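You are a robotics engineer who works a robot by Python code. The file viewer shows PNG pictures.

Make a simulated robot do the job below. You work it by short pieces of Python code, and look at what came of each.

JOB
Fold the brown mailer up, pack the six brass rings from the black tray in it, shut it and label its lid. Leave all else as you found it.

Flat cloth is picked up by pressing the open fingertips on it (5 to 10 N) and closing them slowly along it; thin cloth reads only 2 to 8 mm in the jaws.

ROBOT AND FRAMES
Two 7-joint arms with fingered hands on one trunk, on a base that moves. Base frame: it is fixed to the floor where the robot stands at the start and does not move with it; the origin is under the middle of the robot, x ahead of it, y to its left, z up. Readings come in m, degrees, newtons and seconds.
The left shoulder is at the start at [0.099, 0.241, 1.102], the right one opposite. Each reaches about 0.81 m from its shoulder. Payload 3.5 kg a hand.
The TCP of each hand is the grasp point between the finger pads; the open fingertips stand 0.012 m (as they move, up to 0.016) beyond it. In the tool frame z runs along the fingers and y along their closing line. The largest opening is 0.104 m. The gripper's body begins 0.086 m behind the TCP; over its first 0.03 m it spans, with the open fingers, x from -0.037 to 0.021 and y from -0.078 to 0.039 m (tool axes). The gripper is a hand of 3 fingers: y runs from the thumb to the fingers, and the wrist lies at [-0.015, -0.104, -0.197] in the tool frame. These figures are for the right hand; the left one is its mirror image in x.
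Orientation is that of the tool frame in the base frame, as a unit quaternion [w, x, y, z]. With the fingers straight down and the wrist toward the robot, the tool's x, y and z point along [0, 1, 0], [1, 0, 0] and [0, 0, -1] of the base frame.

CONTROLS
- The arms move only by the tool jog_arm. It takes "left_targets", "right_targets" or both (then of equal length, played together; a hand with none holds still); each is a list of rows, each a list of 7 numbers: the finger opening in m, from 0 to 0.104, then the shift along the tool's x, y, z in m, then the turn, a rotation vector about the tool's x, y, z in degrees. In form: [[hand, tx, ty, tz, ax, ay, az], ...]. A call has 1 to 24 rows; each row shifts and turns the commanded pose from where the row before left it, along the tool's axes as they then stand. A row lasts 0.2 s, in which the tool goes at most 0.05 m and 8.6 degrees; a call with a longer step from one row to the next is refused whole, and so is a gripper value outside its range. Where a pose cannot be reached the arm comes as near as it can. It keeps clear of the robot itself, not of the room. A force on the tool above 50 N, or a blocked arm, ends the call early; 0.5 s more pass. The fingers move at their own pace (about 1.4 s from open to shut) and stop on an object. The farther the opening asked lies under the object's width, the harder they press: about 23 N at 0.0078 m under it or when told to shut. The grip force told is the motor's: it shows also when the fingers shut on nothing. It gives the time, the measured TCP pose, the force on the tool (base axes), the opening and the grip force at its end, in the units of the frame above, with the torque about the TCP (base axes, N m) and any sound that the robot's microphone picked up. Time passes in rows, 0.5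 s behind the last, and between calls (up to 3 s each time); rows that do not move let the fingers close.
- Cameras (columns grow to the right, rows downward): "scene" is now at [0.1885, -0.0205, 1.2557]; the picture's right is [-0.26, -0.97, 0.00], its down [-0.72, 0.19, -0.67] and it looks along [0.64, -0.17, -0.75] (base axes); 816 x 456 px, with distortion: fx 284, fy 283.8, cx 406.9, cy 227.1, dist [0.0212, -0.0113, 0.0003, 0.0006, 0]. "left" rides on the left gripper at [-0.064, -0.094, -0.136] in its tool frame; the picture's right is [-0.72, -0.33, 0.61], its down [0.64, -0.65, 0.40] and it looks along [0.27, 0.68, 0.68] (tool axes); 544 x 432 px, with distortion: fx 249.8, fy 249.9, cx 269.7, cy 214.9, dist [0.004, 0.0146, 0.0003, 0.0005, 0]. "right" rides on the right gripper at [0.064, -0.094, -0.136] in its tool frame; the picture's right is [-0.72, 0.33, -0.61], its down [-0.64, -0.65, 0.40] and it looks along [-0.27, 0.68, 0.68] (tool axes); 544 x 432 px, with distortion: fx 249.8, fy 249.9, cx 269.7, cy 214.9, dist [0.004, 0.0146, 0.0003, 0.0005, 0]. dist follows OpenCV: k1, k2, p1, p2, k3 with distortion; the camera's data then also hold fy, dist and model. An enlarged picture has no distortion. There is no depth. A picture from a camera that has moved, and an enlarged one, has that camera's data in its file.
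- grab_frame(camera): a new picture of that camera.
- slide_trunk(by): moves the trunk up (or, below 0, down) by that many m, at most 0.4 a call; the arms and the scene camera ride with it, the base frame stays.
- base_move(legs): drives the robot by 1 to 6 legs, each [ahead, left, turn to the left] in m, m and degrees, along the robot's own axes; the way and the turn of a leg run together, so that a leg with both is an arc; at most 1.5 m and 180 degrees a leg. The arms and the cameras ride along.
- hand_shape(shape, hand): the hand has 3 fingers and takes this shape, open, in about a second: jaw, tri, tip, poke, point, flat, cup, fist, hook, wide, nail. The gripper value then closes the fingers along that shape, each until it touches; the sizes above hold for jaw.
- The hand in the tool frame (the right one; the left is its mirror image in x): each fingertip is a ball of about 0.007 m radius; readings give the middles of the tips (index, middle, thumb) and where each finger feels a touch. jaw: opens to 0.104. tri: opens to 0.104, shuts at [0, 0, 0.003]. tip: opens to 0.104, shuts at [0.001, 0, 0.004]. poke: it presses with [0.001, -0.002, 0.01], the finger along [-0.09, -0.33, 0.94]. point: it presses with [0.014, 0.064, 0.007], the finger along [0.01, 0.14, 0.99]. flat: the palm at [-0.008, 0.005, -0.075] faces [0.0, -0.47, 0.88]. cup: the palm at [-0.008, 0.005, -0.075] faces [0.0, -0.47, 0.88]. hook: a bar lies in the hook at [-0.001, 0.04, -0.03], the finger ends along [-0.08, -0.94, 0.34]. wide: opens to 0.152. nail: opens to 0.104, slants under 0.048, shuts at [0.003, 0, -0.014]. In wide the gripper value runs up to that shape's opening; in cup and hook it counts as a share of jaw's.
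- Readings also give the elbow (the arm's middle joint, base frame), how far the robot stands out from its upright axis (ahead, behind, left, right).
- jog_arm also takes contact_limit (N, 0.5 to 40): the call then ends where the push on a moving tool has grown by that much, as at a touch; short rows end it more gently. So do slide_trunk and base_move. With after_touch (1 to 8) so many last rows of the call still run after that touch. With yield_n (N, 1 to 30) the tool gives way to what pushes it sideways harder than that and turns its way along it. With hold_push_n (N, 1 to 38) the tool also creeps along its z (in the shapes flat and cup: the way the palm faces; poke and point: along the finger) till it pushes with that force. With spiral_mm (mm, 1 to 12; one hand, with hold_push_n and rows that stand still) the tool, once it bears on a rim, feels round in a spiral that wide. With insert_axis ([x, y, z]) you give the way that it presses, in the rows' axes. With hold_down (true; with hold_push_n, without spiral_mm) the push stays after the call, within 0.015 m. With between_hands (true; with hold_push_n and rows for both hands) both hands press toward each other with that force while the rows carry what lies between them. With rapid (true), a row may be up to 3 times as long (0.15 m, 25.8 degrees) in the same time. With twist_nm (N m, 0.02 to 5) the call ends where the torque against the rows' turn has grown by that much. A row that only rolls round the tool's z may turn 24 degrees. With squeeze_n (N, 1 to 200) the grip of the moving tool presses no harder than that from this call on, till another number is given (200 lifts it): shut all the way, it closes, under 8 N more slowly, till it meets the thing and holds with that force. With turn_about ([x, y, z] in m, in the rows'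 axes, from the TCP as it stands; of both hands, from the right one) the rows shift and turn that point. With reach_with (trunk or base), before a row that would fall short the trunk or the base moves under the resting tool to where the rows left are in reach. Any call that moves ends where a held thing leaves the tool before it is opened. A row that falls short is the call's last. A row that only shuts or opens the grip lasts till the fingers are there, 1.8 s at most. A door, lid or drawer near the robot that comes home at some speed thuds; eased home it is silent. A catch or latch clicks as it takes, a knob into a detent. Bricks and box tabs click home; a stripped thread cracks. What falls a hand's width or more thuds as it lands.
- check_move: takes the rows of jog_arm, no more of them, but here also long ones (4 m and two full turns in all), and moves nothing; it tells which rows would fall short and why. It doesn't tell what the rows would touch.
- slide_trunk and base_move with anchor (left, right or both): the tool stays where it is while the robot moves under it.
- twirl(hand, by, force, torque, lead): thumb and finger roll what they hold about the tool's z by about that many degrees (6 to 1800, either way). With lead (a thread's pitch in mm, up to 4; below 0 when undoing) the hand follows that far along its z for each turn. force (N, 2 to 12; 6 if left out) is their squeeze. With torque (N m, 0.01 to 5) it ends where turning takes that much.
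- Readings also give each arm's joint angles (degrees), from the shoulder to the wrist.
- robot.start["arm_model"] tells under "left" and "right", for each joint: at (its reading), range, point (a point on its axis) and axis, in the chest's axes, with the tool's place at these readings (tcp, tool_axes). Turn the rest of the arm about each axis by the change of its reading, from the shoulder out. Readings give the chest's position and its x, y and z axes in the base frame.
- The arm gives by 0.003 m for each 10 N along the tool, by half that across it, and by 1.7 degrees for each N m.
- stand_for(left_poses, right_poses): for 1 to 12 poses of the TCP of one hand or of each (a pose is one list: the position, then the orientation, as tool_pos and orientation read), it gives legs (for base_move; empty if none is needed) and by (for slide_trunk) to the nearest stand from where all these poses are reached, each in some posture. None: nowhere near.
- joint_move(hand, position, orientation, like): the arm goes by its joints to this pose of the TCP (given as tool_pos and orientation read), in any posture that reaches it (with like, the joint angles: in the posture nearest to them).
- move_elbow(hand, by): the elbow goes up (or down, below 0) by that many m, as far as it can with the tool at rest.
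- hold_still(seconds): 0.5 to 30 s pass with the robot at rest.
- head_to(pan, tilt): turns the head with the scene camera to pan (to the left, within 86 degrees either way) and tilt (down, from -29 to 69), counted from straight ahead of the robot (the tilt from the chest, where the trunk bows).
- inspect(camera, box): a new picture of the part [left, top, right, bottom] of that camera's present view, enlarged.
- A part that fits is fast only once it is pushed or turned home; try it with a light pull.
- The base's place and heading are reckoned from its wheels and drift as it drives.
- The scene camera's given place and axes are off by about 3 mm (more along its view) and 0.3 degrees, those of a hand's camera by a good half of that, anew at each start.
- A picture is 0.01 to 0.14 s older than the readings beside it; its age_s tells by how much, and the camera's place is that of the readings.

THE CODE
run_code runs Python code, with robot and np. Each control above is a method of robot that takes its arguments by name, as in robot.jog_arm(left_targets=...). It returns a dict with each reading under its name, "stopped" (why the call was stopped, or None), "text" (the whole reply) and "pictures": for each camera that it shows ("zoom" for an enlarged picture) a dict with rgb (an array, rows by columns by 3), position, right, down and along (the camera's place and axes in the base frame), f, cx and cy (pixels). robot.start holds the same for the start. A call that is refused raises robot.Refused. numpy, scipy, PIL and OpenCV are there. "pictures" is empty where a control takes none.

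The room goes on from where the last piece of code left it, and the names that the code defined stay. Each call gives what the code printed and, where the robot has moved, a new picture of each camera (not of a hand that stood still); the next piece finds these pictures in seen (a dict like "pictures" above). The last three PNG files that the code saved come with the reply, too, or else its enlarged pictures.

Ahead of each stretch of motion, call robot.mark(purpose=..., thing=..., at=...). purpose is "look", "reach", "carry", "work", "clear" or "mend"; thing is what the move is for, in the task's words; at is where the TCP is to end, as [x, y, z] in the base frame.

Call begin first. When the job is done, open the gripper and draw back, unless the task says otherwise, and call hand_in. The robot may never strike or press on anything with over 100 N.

Request:
begin()

```text
The code runs in /workdir/runs/start0.
time_s: 0.0
left_tool_pos: [0.5492, -0.0133, 1.2028]
left_orientation: [0.0, 0.706, 0.708, 0.0]
left_wrist_force: [-0.2, 0.0, -0.6]
left_torque: [0.02, -0.02, 0.01]
left_gripper_width: 0.1037
left_finger_force: 0.1
left_shape: jaw
left_fingertips: [[-0.0059, 0.0578, 0.0031], [0.0102, 0.0594, 0.0047], [-0.0001, -0.0589, 0.0023]]
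left_joint angles: [122.3, -2.8, -52.8, 67.0, 56.0, -115.2, 56.2]
left_elbow: [0.3747, 0.2024, 1.2199]
right_tool_pos: [0.2972, -0.4336, 1.0743]
right_orientation: [0.001, 0.706, 0.708, -0.001]
right_wrist_force: [0.7, -0.8, -0.3]
right_torque: [-0.04, 0.03, -0.03]
right_gripper_width: 0.1037
right_finger_force: 0.0
right_shape: jaw
right_fingertips: [[0.0062, 0.0586, 0.002], [-0.0116, 0.0592, 0.0037], [0.0001, -0.0592, 0.0017]]
right_joint angles: [-8.5, 70.7, 84.3, 133.1, 99.6, -114.7, 26.3]
right_elbow: [0.0745, -0.5352, 1.0331]
trunk travel left (down, up): [-0.2, 0.554]
robot x, y, heading: [-0.0049, -0.0003, 0.1]
stands out: [0.625, 0.24, 0.303, 0.597]
chest position: [0.0798, -0.0, 1.1055]
chest axes: [[0.9752, 0.0, -0.2213], [0.0, 1.0, 0.0], [0.2213, 0.0, 0.9752]]
head pan, tilt: [-15.1, 48.3]
at 0 s; pictures: scene, right, left
```

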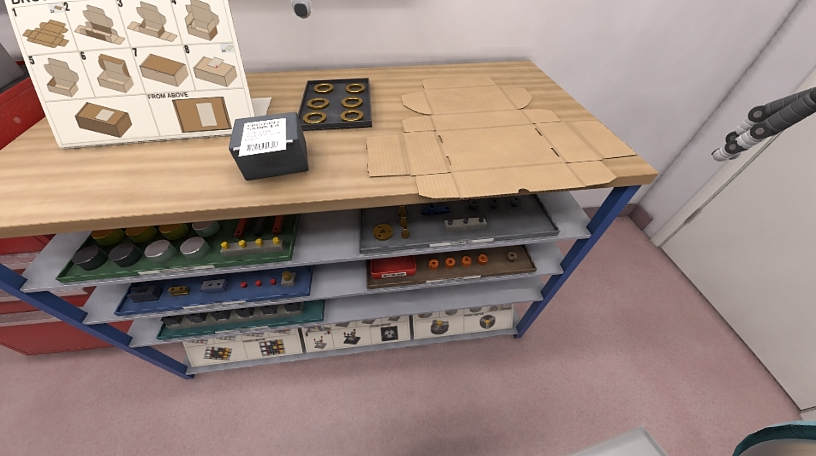

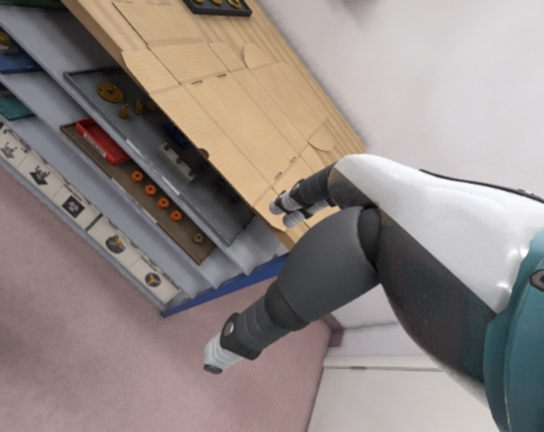

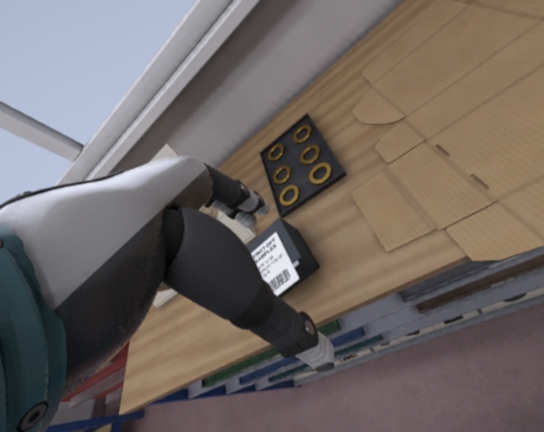

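```python
from PIL import Image
import cv2, json
print(robot.start.keys())
print({k:v for k,v in robot.start['pictures']['scene'].items() if k!='rgb'})
print(robot.start['arm_model'])
def save(p,name):
    Image.fromarray(np.asarray(p['rgb']).astype(np.uint8)).save(name)
r=robot.inspect(camera='scene',box=[0,0,270,150]); z=r['pictures']['zoom']; save(z,'a.png'); print({k:v for k,v in z.items() if k!='rgb'}, z['rgb'].shape)
r=robot.inspect(camera='scene',box=[350,50,670,220]); save(r['pictures']['zoom'],'b.png')
r=robot.inspect(camera='scene',box=[200,60,400,200]); save(r['pictures']['zoom'],'c.png')
```

```text
dict_keys(['stopped', 'text', 'time_s', 'left_tool_pos', 'left_orientation', 'left_wrist_force', 'left_torque', 'left_gripper_width', 'left_finger_force', 'left_shape', 'left_fingertips', 'left_joint angles', 'left_elbow', 'right_tool_pos', 'right_orientation', 'right_wrist_force', 'right_torque', 'right_gripper_width', 'right_finger_force', 'right_shape', 'right_fingertips', 'right_joint angles', 'right_elbow', 'trunk travel left (down, up)', 'robot x, y, heading', 'stands out', 'chest position', 'chest axes', 'head pan, tilt', 'pictures', 'arm_model'])
{'position': array([ 0.1885, -0.0205,  1.2557]), 'right': array([-0.2609, -0.9654,  0.    ]), 'down': array([-0.7205,  0.1947, -0.6656]), 'along': array([ 0.6425, -0.1737, -0.7463]), 'f': 284.0, 'cx': 406.9, 'cy': 227.1, 'fy': 283.8, 'dist': array([ 0.0212, -0.0113,  0.0003,  0.0006,  0.    ]), 'model': 'radial', 'age_s': 0.04}
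{'left': {'at': [122.28, -2.83, -52.82, 67.04, 56.02, -115.17, 56.17], 'range': [[-66.0, 170.0], [-23.0, 147.0], [-147.0, 147.0], [2.0, 144.0], [-164.0, 164.0], [-115.0, 115.0], [-172.0, 172.0]], 'point': [[0.02, 0.1735, 0.0], [0.02, 0.2405, 0.0], [0.0964, 0.2361, 0.0483], [0.2644, 0.2028, 0.175], [0.2909, 0.1434, 0.2423], [0.2912, 0.0011, 0.3671], [0.3332, 0.0011, 0.3316]], 'axis': [[0.0, -1.0, 0.0], [-0.5341, 0.0, 0.8454], [-0.8444, 0.0493, -0.5334], [0.4003, -0.6036, -0.6895], [-0.0017, 0.7519, -0.6592], [-0.5361, -0.5572, -0.6342], [-0.7633, -0.0009, 0.646]], 'slides': [False, False, False, False, False, False, False], 'tcp': [0.4367, -0.0139, 0.1978], 'tool_axes': [[-0.001, 1.0, 0.0002], [0.9753, 0.0009, 0.2208], [0.2208, 0.0004, -0.9753]]}, 'right': {'at': [-8.49, 70.67, 84.25, 133.11, 99.64, -114.67, 26.33], 'range': [[-66.0, 170.0], [-23.0, 147.0], [-147.0, 147.0], [2.0, 144.0], [-164.0, 164.0], [-115.0, 115.0], [-172.0, 172.0]], 'point': [[0.02, -0.1735, 0.0], [0.02, -0.2405, 0.0], [0.0156, -0.3259, -0.0296], [0.0121, -0.5346, -0.0725], [0.0342, -0.5248, 0.0179], [0.0733, -0.4482, 0.1866], [0.1153, -0.4482, 0.1511]], 'axis': [[0.0, -1.0, 0.0], [-0.989, 0.0, 0.1477], [-0.0489, -0.9436, -0.3274], [-0.9701, -0.0331, 0.2404], [0.2069, 0.4045, 0.8908], [0.2874, -0.8955, 0.3398], [0.7635, -0.0001, -0.6458]], 'slides': [False, False, False, False, False, False, False], 'tcp': [0.2188, -0.4332, 0.0173], 'tool_axes': [[-0.0011, 1.0, -0.0013], [0.9752, 0.0013, 0.2211], [0.2211, -0.0011, -0.9752]]}}
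{'position': array([ 0.1885, -0.0205,  1.2557]), 'right': array([-0.2609, -0.9654,  0.    ]), 'down': array([-0.7205,  0.1947, -0.6656]), 'along': array([ 0.6425, -0.1737, -0.7463]), 'f': 806.2, 'cx': 1200.5, 'cy': 669.9, 'age_s': 0.04} (453, 816, 3)
at 0 s; pictures: a.png, b.png, c.png
```

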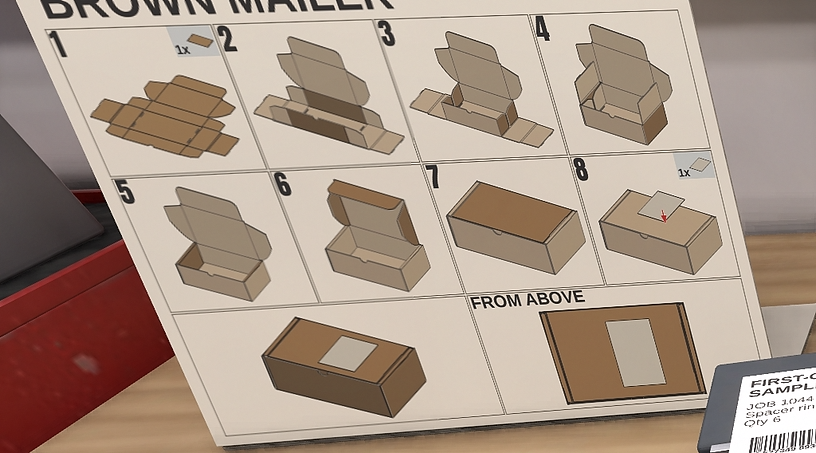

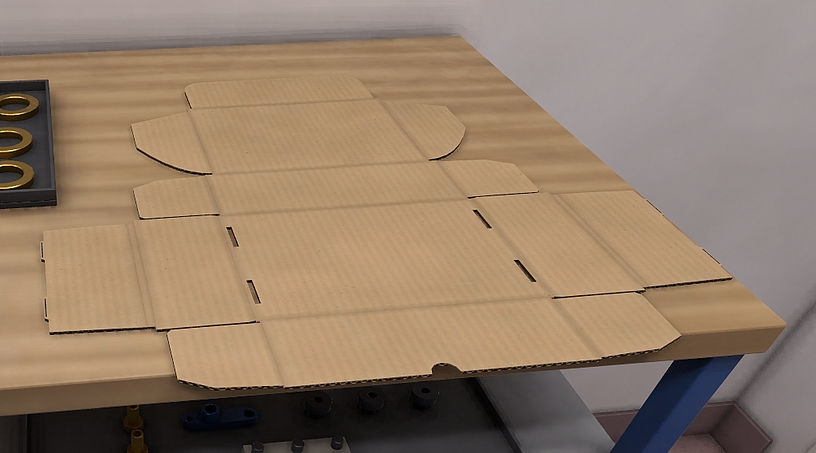

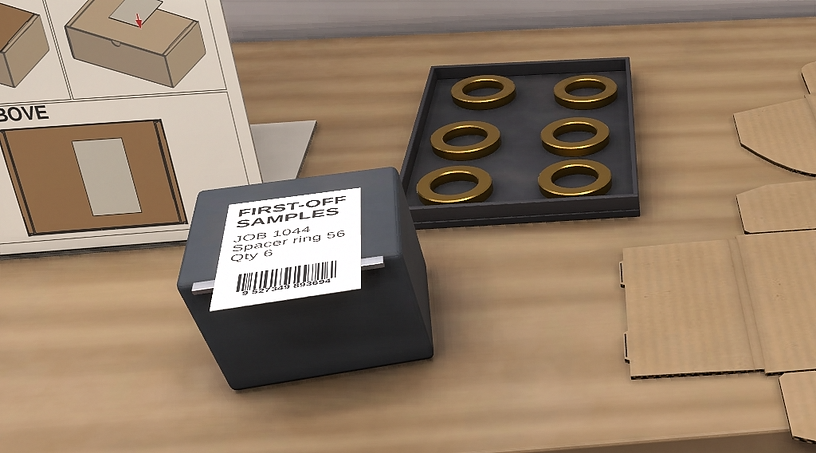

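```python
r=robot.inspect(camera='scene',box=[10,0,130,65]); save(r['pictures']['zoom'],'a.png')
r=robot.inspect(camera='scene',box=[120,0,245,65]); save(r['pictures']['zoom'],'b.png')
r=robot.inspect(camera='scene',box=[25,45,150,110]); save(r['pictures']['zoom'],'c.png')
```

```text
at 0 s; pictures: a.png, b.png, c.png
```

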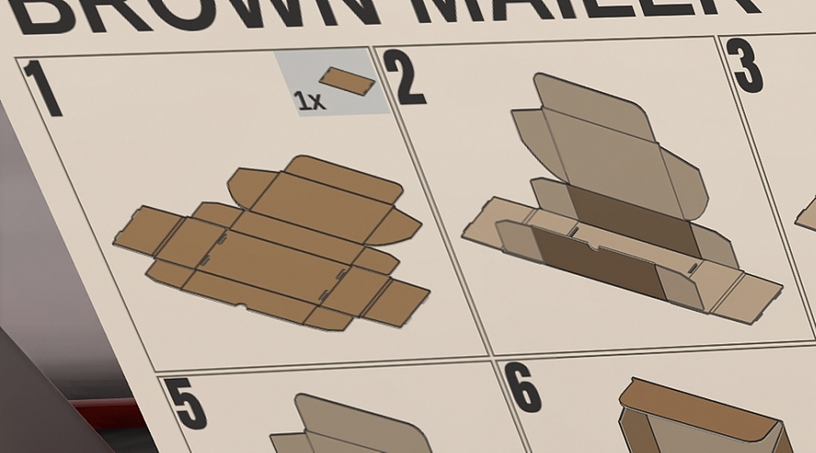

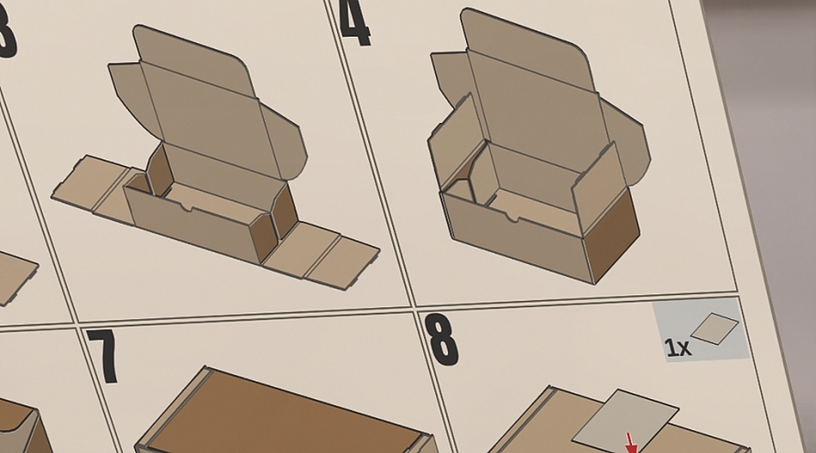

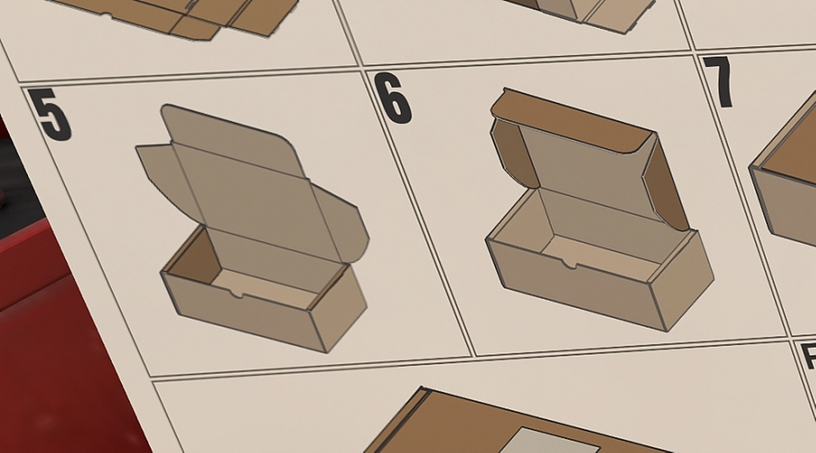

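```python
r=robot.inspect(camera='scene',box=[130,40,255,105]); save(r['pictures']['zoom'],'a.png')
r=robot.inspect(camera='scene',box=[55,85,255,150]); save(r['pictures']['zoom'],'b.png')
r=robot.inspect(camera='scene',box=[215,100,325,185]); save(r['pictures']['zoom'],'c.png')
```

```text
at 0 s; pictures: a.png, b.png, c.png
```

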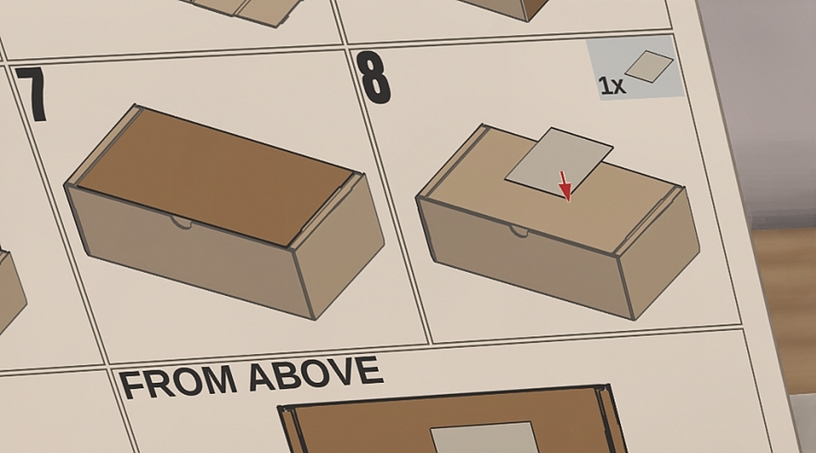

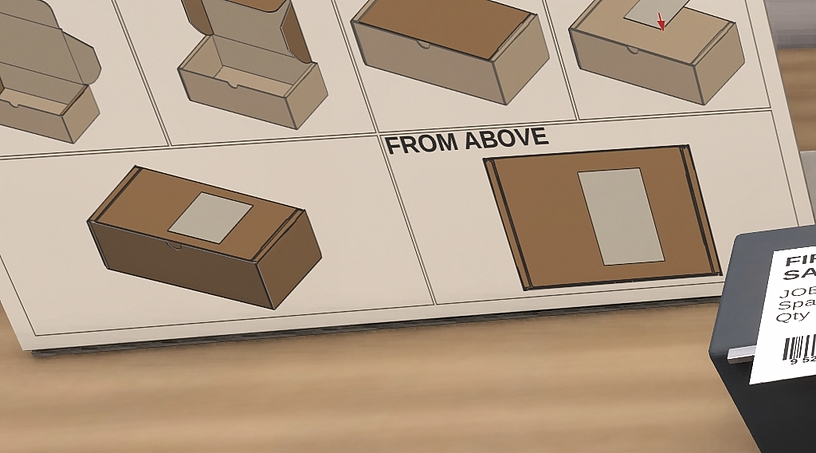

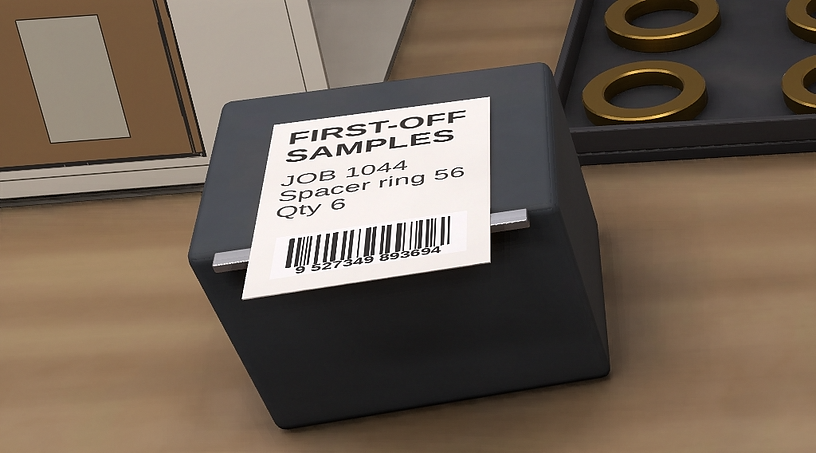

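```python
from scipy.spatial.transform import Rotation as Rot
np.set_printoptions(precision=4,suppress=True,linewidth=160)
def ray(p,u,v):
    f=p['f']; fy=p.get('fy',f)
    if p.get('dist') is not None:
        K=np.array([[f,0,p['cx']],[0,fy,p['cy']],[0,0,1.]])
        x,y=cv2.undistortPoints(np.array([[[u,v]]],float),K,np.array(p['dist'],float))[0,0]
    else: x=(u-p['cx'])/f; y=(v-p['cy'])/fy
    d=np.array(p['along'])+x*np.array(p['right'])+y*np.array(p['down'])
    return np.array(p['position'],float),d/np.linalg.norm(d)
def onz(p,u,v,z):
    o,d=ray(p,u,v); return o+d*(z-o[2])/d[2]
def onplane(p,u,v,p0,n):
    o,d=ray(p,u,v); n=np.array(n,float); return o+d*np.dot(np.array(p0)-o,n)/np.dot(d,n)
def proj(p,X):
    X=np.atleast_2d(X)-np.array(p['position']); 
    c=np.stack([X@np.array(p['right']),X@np.array(p['down']),X@np.array(p['along'])],1)
    x=c[:,0]/c[:,2]; y=c[:,1]/c[:,2]
    if p.get('dist') is not None:
        k1,k2,p1,p2,k3=p['dist']; r2=x*x+y*y; s=1+k1*r2+k2*r2*r2+k3*r2**3
        x,y=x*s+2*p1*x*y+p2*(r2+2*x*x), y*s+p1*(r2+2*y*y)+2*p2*x*y
    return np.stack([p['cx']+p['f']*x,p['cy']+p.get('fy',p['f'])*y],1)
def tri(*obs):
    A=np.zeros((3,3)); b=np.zeros(3); rs=[]
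    for p,u,v in obs:
        o,d=ray(p,u,v); M=np.eye(3)-np.outer(d,d); A+=M; b+=M@o; rs.append((o,M))
    X=np.linalg.solve(A,b); return X,[round(float(np.linalg.norm(M@(X-o))),4) for o,M in rs]
def zoom(cam,box,name=None):
    z=robot.inspect(camera=cam,box=list(box))['pictures']['zoom']
    if name: save(z,name)
    return z
S0=robot.start['pictures']
zl=zoom('left',[340,60,544,270],'a.png')
zr=zoom('right',[100,0,370,240],'b.png')
zs=zoom('scene',[360,100,540,205],'c.png')
print(zl['rgb'].shape,zr['rgb'].shape,zs['rgb'].shape)
```

```text
(435, 544, 3) (435, 544, 3) (453, 816, 3)
at 0 s; pictures: a.png, b.png, c.png
```

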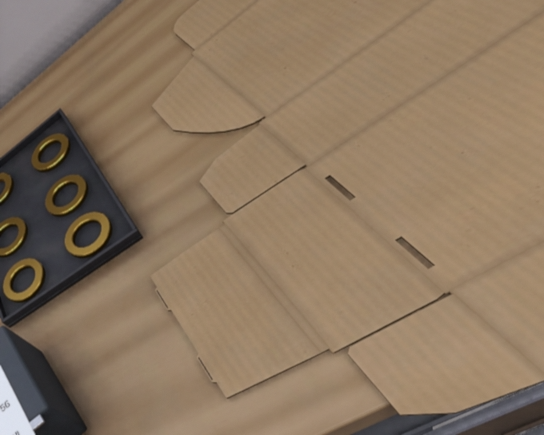

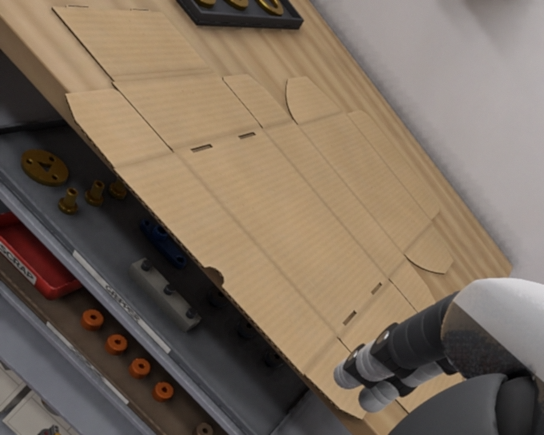

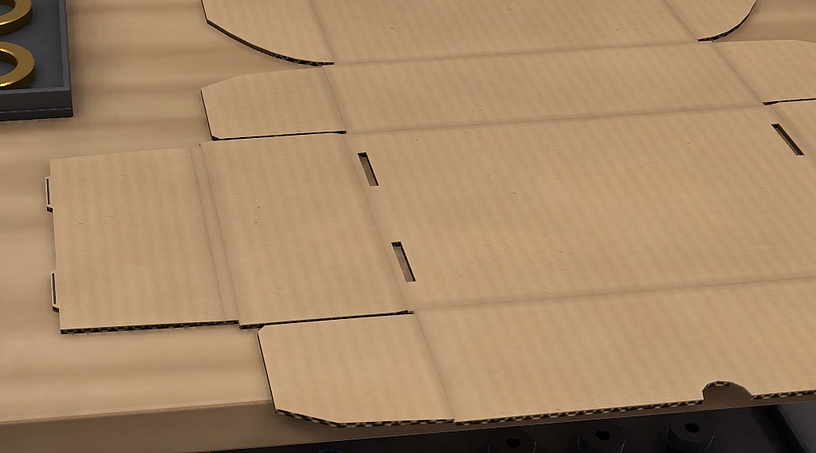

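```python
print(tri((zl,340,187),(zr,247,135),(zs,368,169)))
print(tri((zl,415,252),(zr,202,147.5),(zs,403,261)))
print(tri((zl,227,396),(zr,53,7),(zs,61,329)))
print(tri((zl,449,293),(zr,173,151),(zs,413,311)))
print(tri((zl,348,351),(zr,66,94),(zs,258,331)))
zb=zoom('scene',[350,50,670,220]); 
z1=zoom('scene',[490,105,650,200],'a.png')
z2=zoom('scene',[395,65,565,135],'b.png')
z3=zoom('scene',[400,140,600,215],'c.png')
print(z1['rgb'].shape,z2['rgb'].shape)
```

```text
(array([ 0.7279, -0.2462,  0.9055]), [0.0011, 0.0009, 0.0007])
(array([ 0.6456, -0.2346,  0.9056]), [0.001, 0.001, 0.0006])
(array([ 0.6384, -0.0665,  0.9053]), [0.0022, 0.0016, 0.0007])
(array([ 0.608 , -0.2247,  0.9052]), [0.0009, 0.0014, 0.0006])
(array([ 0.5978, -0.145 ,  0.905 ]), [0.0182, 0.0282, 0.0108])
(453, 816, 3) (453, 816, 3)
at 0 s; pictures: a.png, b.png, c.png
```

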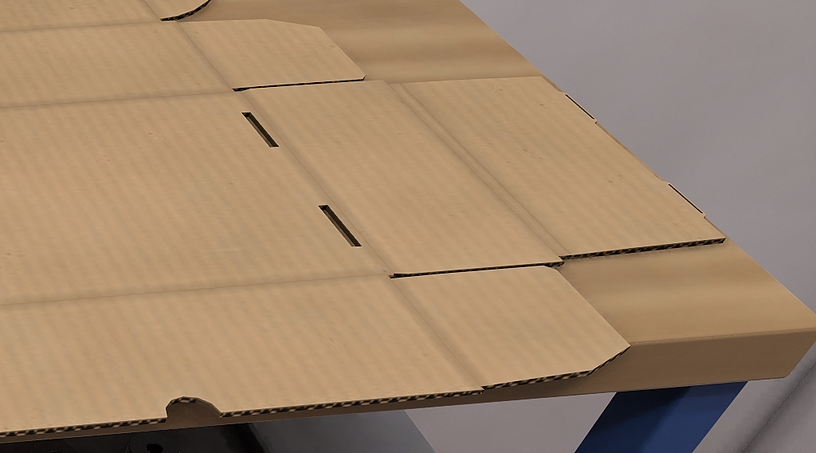

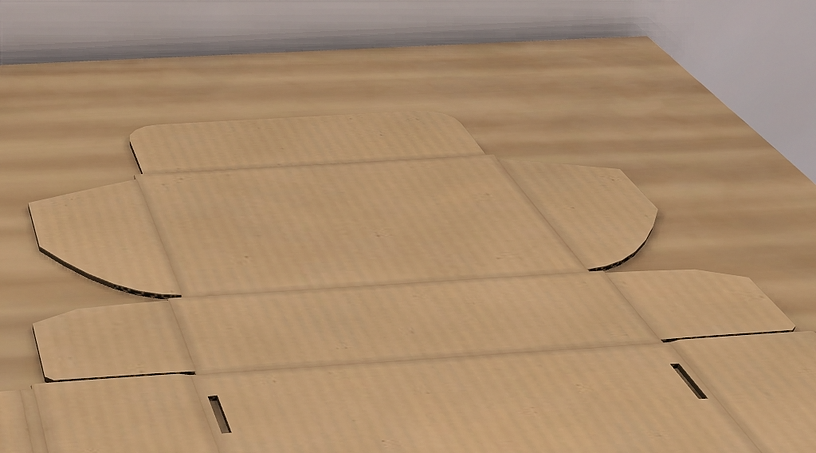

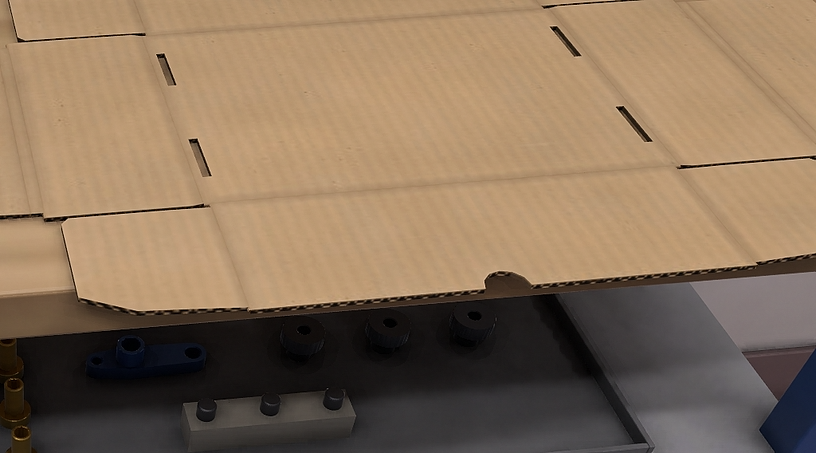

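```python
def ortho(pics,z,xr,yr,res=0.0006,origin=None,ang=0,grid=0.05):
    # image: up=+x, left=+y (in frame origin/ang)
    xs=np.arange(xr[1],xr[0],-res); ys=np.arange(yr[1],yr[0],-res)
    X,Y=np.meshgrid(xs,ys,indexing='ij')
    P=np.stack([X.ravel(),Y.ravel()],1)
    if origin is not None:
        c,s=np.cos(np.radians(ang)),np.sin(np.radians(ang))
        P=P@np.array([[c,s],[-s,c]])+np.array(origin[:2])
    P=np.c_[P,np.full(len(P),z)]
    out=np.zeros(X.shape+(3,),np.uint8)
    for p in pics:
        uv=proj(p,P).astype(np.float32); h,w=p['rgb'].shape[:2]
        m=((uv[:,0]>0)&(uv[:,0]<w-1)&(uv[:,1]>0)&(uv[:,1]<h-1)&(((P-p['position'])@p['along'])>0)).reshape(X.shape)
        im=cv2.remap(np.asarray(p['rgb']).astype(np.uint8),uv[:,0].reshape(X.shape),uv[:,1].reshape(X.shape),cv2.INTER_CUBIC)
        out[m]=im[m]
    out=np.ascontiguousarray(out)
    if grid:
        for gx in np.arange(np.ceil(xr[0]/grid)*grid,xr[1],grid):
            r=int(round((xr[1]-gx)/res)); 
            cv2.putText(out,'%.2f'%gx,(0,r),0,0.4,(0,0,255),1)
            for gy in np.arange(np.ceil(yr[0]/grid)*grid,yr[1],grid):
                c=int(round((yr[1]-gy)/res)); cv2.drawMarker(out,(c,r),(0,0,255),cv2.MARKER_CROSS,7,1)
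        for gy in np.arange(np.ceil(yr[0]/grid)*grid,yr[1],grid):
            c=int(round((yr[1]-gy)/res)); cv2.putText(out,'%.2f'%gy,(c-15,12),0,0.4,(0,0,255),1)
    return out
a=onz(zs,413,311,0.9055); b=onz(z1,392,275,0.9055); c=onz(zs,345,131,0.9055); d=onz(z1,236,89,0.9055)
print(a,b,c,d)
print(np.degrees(np.arctan2(*(a-b)[[1,0]])),np.degrees(np.arctan2(*(c-d)[[1,0]])))
im=ortho([S0['scene'],zb,z2,z1,z3,zs],0.9055,(0.45,1.15),(-0.75,0.25),res=0.0008)
Image.fromarray(im).save('a.png')
```

```text
[ 0.6085 -0.225   0.9055] [ 0.576  -0.4642  0.9055] [ 0.7681 -0.2465  0.9055] [ 0.7351 -0.4859  0.9055]
82.26517752994393 82.15193304239772
at 0 s; pictures: a.png
```

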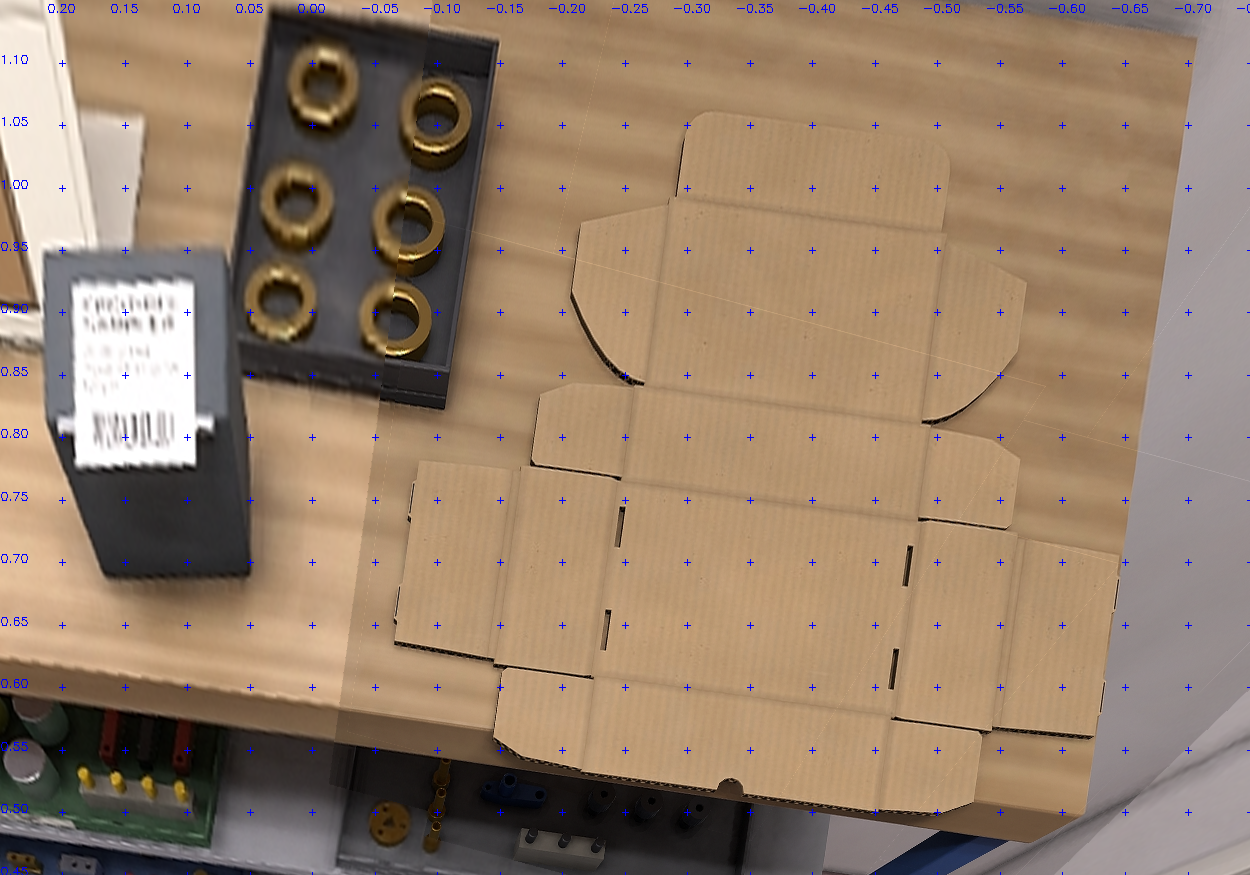

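```python
O=np.array([0.6719,-0.3554,0.9055]); ANG=-7.8
z4=zoom('scene',[300,70,440,150])
im=ortho([S0['scene'],zb,z2,z1,z3,zs],0.9055,(-0.19,0.40),(-0.31,0.31),res=0.0005,origin=O,ang=ANG,grid=0.02*2.5)
Image.fromarray(im).save('a.png')
im=ortho([zl],0.9055,(-0.19,0.25),(0.0,0.31),res=0.0004,origin=O,ang=ANG,grid=0.05)
Image.fromarray(im).save('b.png')
```

```text
at 0 s; pictures: a.png, b.png
```

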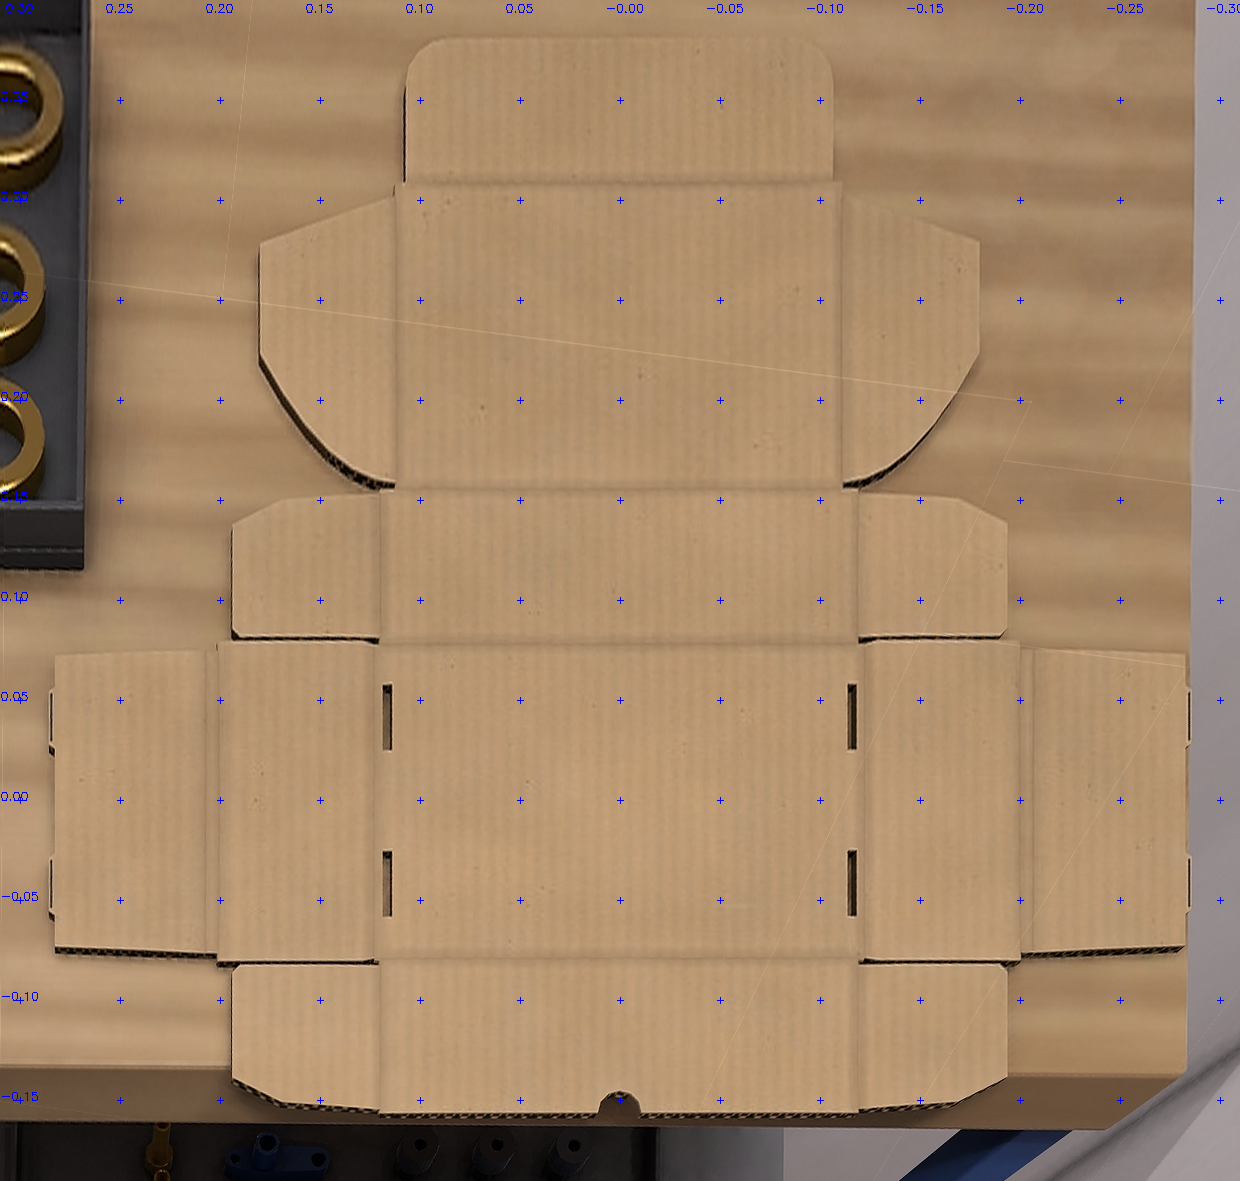

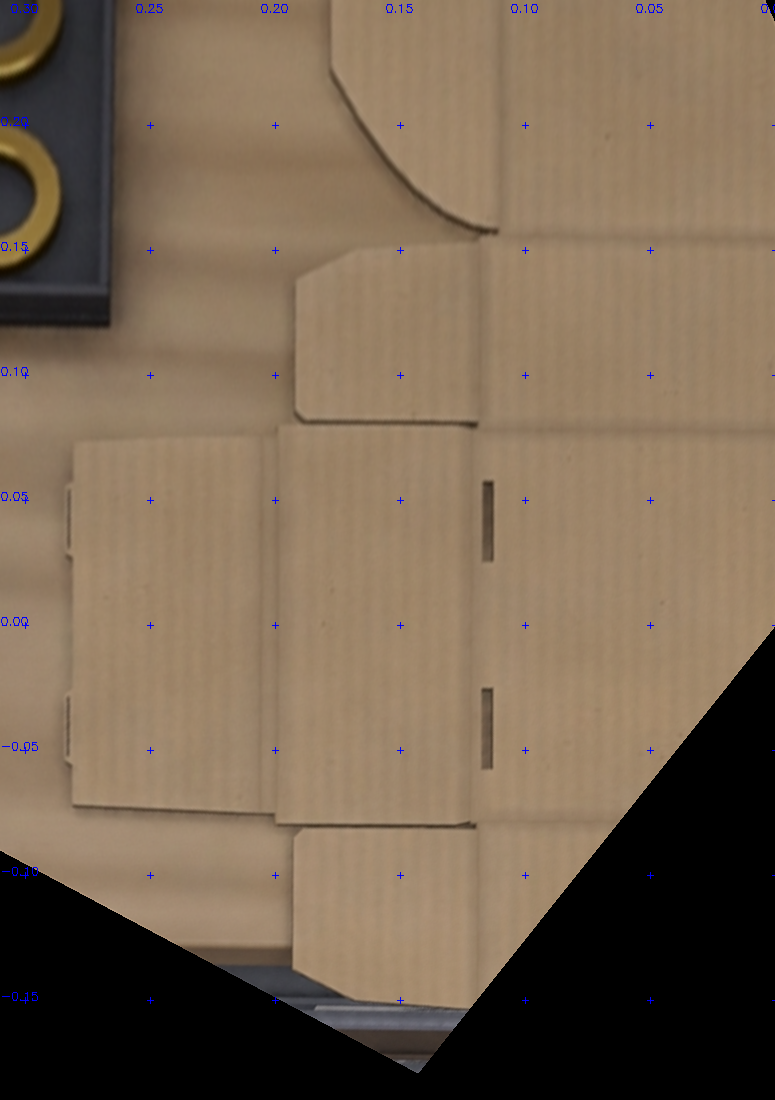

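```python
cA,sA=np.cos(np.radians(ANG)),np.sin(np.radians(ANG))
RB=np.array([[cA,-sA,0],[sA,cA,0],[0,0,1]])
def toB(X): return (np.array(X)-O)@RB
def frB(X): return O+np.array(X)@RB.T
sc=S0['scene']
for n,uv in dict(door1=(655,245),door2=(800,410),legR=(519,338),legL=(190,377),wallc=(635,218)).items():
    print(n,toB(onz(sc,*uv,0)))
print('robot',toB([0,0,0]))
print('base front?',onz(sc,645,428,0.3),onz(sc,645,428,0.2),onz(sc,645,428,0.4))
zoom('right',[170,280,310,390],'a.png'); zoom('right',[250,150,370,245],'b.png'); zoom('scene',[690,70,816,175],'c.png')
```

```text
door1 [ 0.279  -1.2258 -0.9055]
door2 [-0.5247 -1.235  -0.9055]
legR [-0.1211 -0.2798 -0.9055]
legL [-0.1005  1.0876 -0.9055]
wallc [ 0.4844 -1.2517 -0.9055]
robot [-0.7139  0.2609 -0.9055]
base front? [ 0.1269 -0.6808  0.3   ] [ 0.1205 -0.7499  0.2   ] [ 0.1334 -0.6117  0.4   ]
at 0 s; pictures: a.png, b.png, c.png
```

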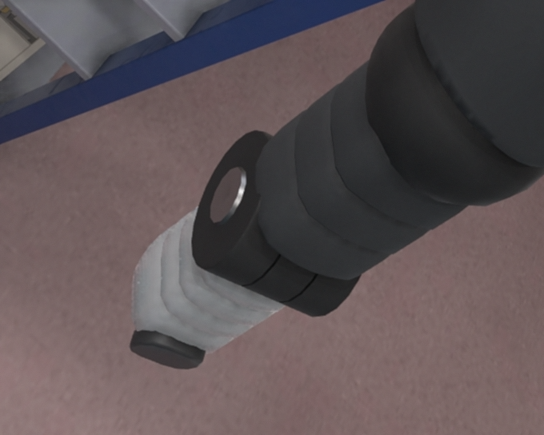

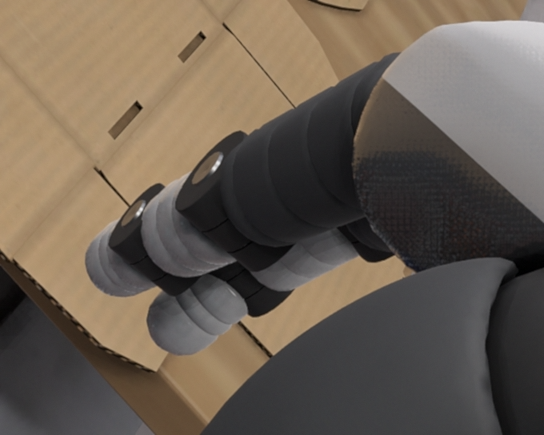

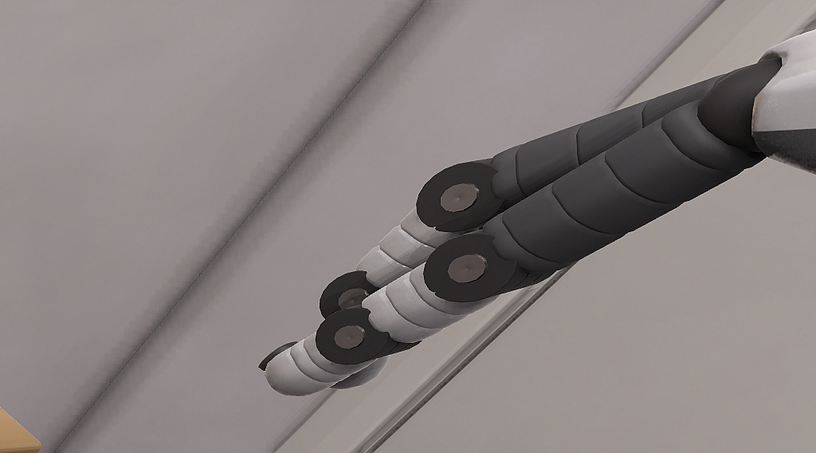

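```python
za=zoom('right',[170,280,310,390]); zf=zoom('right',[250,150,370,245]); zh=zoom('scene',[690,70,816,175])
st=robot.start
def quat2R(q): return Rot.from_quat([q[1],q[2],q[3],q[0]]).as_matrix()
def R2quat(R):
    q=Rot.from_matrix(R).as_quat(); return [float(q[3]),float(q[0]),float(q[1]),float(q[2])]
Rr=quat2R(st['right_orientation']); pr=np.array(st['right_tool_pos'])
for n,a,b in [('PIP',(207,166),(466,268)),('DIP',(134,213),(349,336)),('tip',(112,264),(290,370))]:
    X,e=tri((zf,*a),(zh,*b)); print(n,(X-pr)@Rr,e)
for n,uv in dict(thumbtip=(175,325),thumbIP=(228,196),thumbMCP=(490,90)).items():
    print(n,(onplane(za,*uv,pr+Rr@[0.007 if n=='thumbIP' else 0,0,0],Rr[:,0])-pr)@Rr)
for n,uv in dict(MCP=(745,105)).items():
    print(n,(onplane(zh,*uv,pr+Rr@[0.012,0,0],Rr[:,0])-pr)@Rr)
AM=st['arm_model']
def fk(h,q,full=False):
    m=AM[h]; R=np.eye(3); t=np.zeros(3); pts=[]; axs=[]
    for i in range(7):
        a=np.array(m['axis'][i]); a=a/np.linalg.norm(a); p=np.array(m['point'][i])
        pts.append(R@p+t); axs.append(R@a)
        Ri=Rot.from_rotvec(a*np.radians(q[i]-m['at'][i])).as_matrix()
        t=R@(p-Ri@p)+t; R=R@Ri
    P=R@np.array(m['tcp'])+t; RT=R@np.array(m['tool_axes']).T
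    return (P,RT,np.array(pts),np.array(axs)) if full else (P,RT)
for h in ('left','right'):
    P,RT,pts,axs=fk(h,AM[h]['at'],True); C=np.array(st['chest axes']).T
    print(h,C@P+st['chest position'],(C@RT).round(3).tolist()); print((pts-P)@RT); print(axs@RT)
    print(np.linalg.norm(pts[3]-pts[1]),np.linalg.norm(pts[5]-pts[3]))
```

```text
PIP [ 0.0181  0.0463 -0.0363] [0.0012, 0.0012]
DIP [ 0.016   0.0548 -0.0123] [0.0015, 0.0015]
tip [0.008  0.0619 0.0052] [0.0027, 0.0027]
thumbtip [-0.     -0.0644  0.006 ]
thumbIP [ 0.007  -0.0509 -0.0076]
thumbMCP [-0.     -0.0381 -0.0483]
MCP [ 0.012   0.0345 -0.0788]
left [ 0.5494 -0.0139  1.2018] [[-0.001, 1.0, -0.001], [1.0, 0.001, 0.0], [0.0, -0.001, -1.0]]
[[ 0.1878 -0.4499  0.101 ]
 [ 0.2548 -0.4499  0.101 ]
 [ 0.2503 -0.3647  0.0708]
 [ 0.2169 -0.1729 -0.0157]
 [ 0.1575 -0.1322 -0.0755]
 [ 0.0152 -0.1045 -0.1972]
 [ 0.0151 -0.0714 -0.1533]]
[[-1.     -0.0009 -0.0004]
 [ 0.0007 -0.3342 -0.9425]
 [ 0.05   -0.9413  0.3338]
 [-0.6041  0.2376  0.7606]
 [ 0.7518 -0.1465  0.6429]
 [-0.5568 -0.6634  0.4999]
 [-0.     -0.6018 -0.7986]]
0.30294826290969223 0.27982769698512694
right [ 0.297  -0.4332  1.074 ] [[-0.001, 1.0, -0.0], [1.0, 0.001, -0.001], [-0.001, -0.0, -1.0]]
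[[ 0.2599 -0.1974 -0.0274]
 [ 0.1929 -0.1974 -0.0273]
 [ 0.1076 -0.2084  0.0007]
 [-0.1011 -0.2216  0.042 ]
 [-0.0914 -0.18   -0.0413]
 [-0.0151 -0.1045 -0.1973]
 [-0.0151 -0.0714 -0.1533]]
[[-1.     -0.0013  0.0011]
 [ 0.0009 -0.9318 -0.3627]
 [-0.9431 -0.1213  0.3095]
 [-0.0323 -0.8929 -0.4489]
 [ 0.4031  0.3993 -0.8234]
 [-0.8963  0.3542 -0.2668]
 [-0.0001  0.6018  0.7986]]
0.3030073761478423 0.2798985709145368
at 0 s; pictures: 022_zoom.png, 023_zoom.png, 024_zoom.png
```

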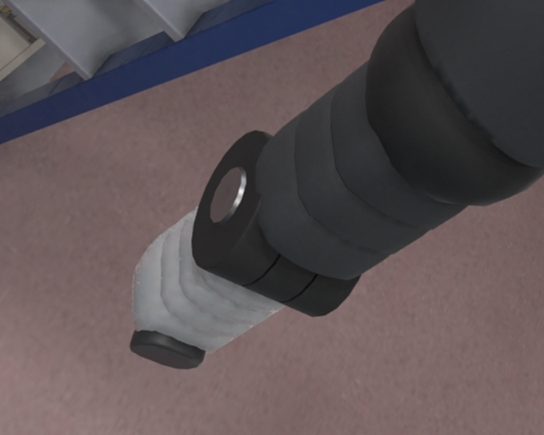

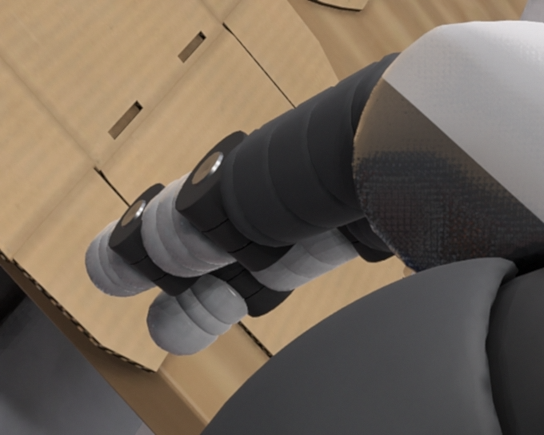

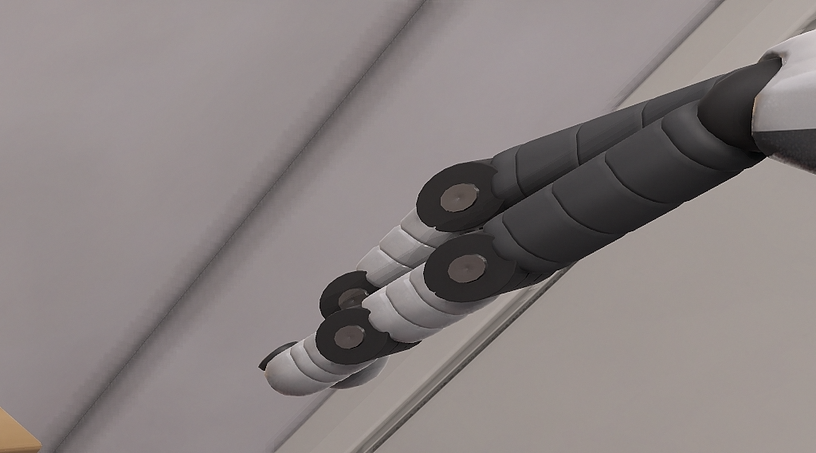

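```python
robot.mark(purpose='look',thing='floor beside the bench',at=st['right_tool_pos'])
r=robot.head_to(pan=-55,tilt=66); print(r['text'])
```

```text
time_s: 1.5
left_tool_pos: [0.5492, -0.0133, 1.2028]
left_orientation: [0.0, 0.706, 0.708, 0.0]
left_wrist_force: [0.7, 0.1, 0.2]
left_torque: [0.0, 0.01, -0.02]
left_gripper_width: 0.1037
left_finger_force: 0.1
left_shape: jaw
left_fingertips: [[-0.0059, 0.0578, 0.0031], [0.0102, 0.0594, 0.0047], [-0.0001, -0.0589, 0.0023]]
left_joint angles: [122.3, -2.8, -52.8, 67.0, 56.0, -115.2, 56.2]
left_elbow: [0.3747, 0.2024, 1.2199]
right_tool_pos: [0.2972, -0.4336, 1.0743]
right_orientation: [0.001, 0.706, 0.708, -0.001]
right_wrist_force: [0.8, 1.2, 0.0]
right_torque: [0.02, 0.0, 0.01]
right_gripper_width: 0.1037
right_finger_force: 0.1
right_shape: jaw
right_fingertips: [[0.0062, 0.0586, 0.002], [-0.0116, 0.0592, 0.0037], [0.0001, -0.0592, 0.0017]]
right_joint angles: [-8.5, 70.7, 84.3, 133.1, 99.6, -114.7, 26.3]
right_elbow: [0.0745, -0.5352, 1.0331]
trunk travel left (down, up): [-0.2, 0.554]
robot x, y, heading: [-0.0049, -0.0003, 0.1]
stands out: [0.625, 0.24, 0.302, 0.597]
chest position: [0.0798, -0.0, 1.1055]
chest axes: [[0.9752, 0.0, -0.2213], [0.0, 1.0, 0.0], [0.2213, 0.0, 0.9752]]
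head pan, tilt: [-55.1, 66.0]
at 1 s; pictures: scene
```

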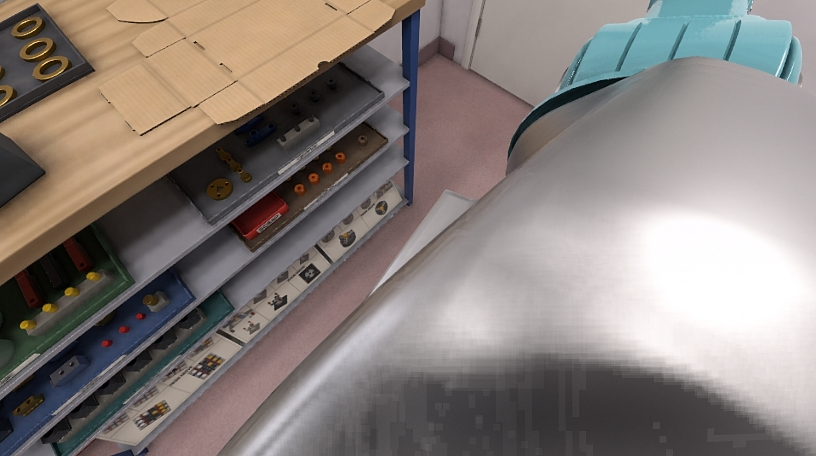

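```python
s1=seen['scene']; print({k:v for k,v in s1.items() if k!='rgb'})
zg=zoom('scene',[350,160,520,310],'a.png')
im=np.asarray(sc['rgb'])[400:456,540:720]; Image.fromarray(cv2.resize(im.astype(np.uint8),None,fx=5,fy=5,interpolation=cv2.INTER_CUBIC)).save('b.png')
print(tri((sc,645,428),(s1,445,190)))
for z in (0,0.1,0.2,0.3,0.4,0.6,0.8): print(z,onz(s1,445,190,z),onz(s1,371,294,z),onz(sc,645,428,z),onz(sc,565,455,z))
```

```text
{'position': array([ 0.1467, -0.0488,  1.2342]), 'right': array([-0.82  , -0.5723,  0.    ]), 'down': array([-0.5228,  0.7491, -0.4068]), 'along': array([ 0.2329, -0.3336, -0.9135]), 'f': 284.0, 'cx': 406.9, 'cy': 227.1, 'fy': 283.8, 'dist': array([ 0.0212, -0.0113,  0.0003,  0.0006,  0.    ]), 'model': 'radial', 'age_s': 0.038}
(array([ 0.178 , -0.132 ,  1.0939]), [0.0003, 0.0003])
0 [ 0.4211 -0.7778 -0.    ] [ 0.4077 -0.1528  0.    ] [ 0.1076 -0.888   0.    ] [ 0.1165 -0.5624  0.    ]
0.1 [ 0.3989 -0.7187  0.1   ] [ 0.3865 -0.1443  0.1   ] [ 0.114 -0.819  0.1  ] [ 0.1223 -0.5192  0.1   ]
0.2 [ 0.3766 -0.6596  0.2   ] [ 0.3654 -0.1359  0.2   ] [ 0.1205 -0.7499  0.2   ] [ 0.128  -0.4761  0.2   ]
0.3 [ 0.3544 -0.6006  0.3   ] [ 0.3442 -0.1275  0.3   ] [ 0.1269 -0.6808  0.3   ] [ 0.1337 -0.4329  0.3   ]
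0.4 [ 0.3322 -0.5415  0.4   ] [ 0.3231 -0.1191  0.4   ] [ 0.1334 -0.6117  0.4   ] [ 0.1395 -0.3898  0.4   ]
0.6 [ 0.2877 -0.4234  0.6   ] [ 0.2808 -0.1022  0.6   ] [ 0.1462 -0.4735  0.6   ] [ 0.1509 -0.3035  0.6   ]
0.8 [ 0.2432 -0.3053  0.8   ] [ 0.2385 -0.0854  0.8   ] [ 0.1591 -0.3353  0.8   ] [ 0.1624 -0.2172  0.8   ]
at 1 s; pictures: a.png, b.png
```

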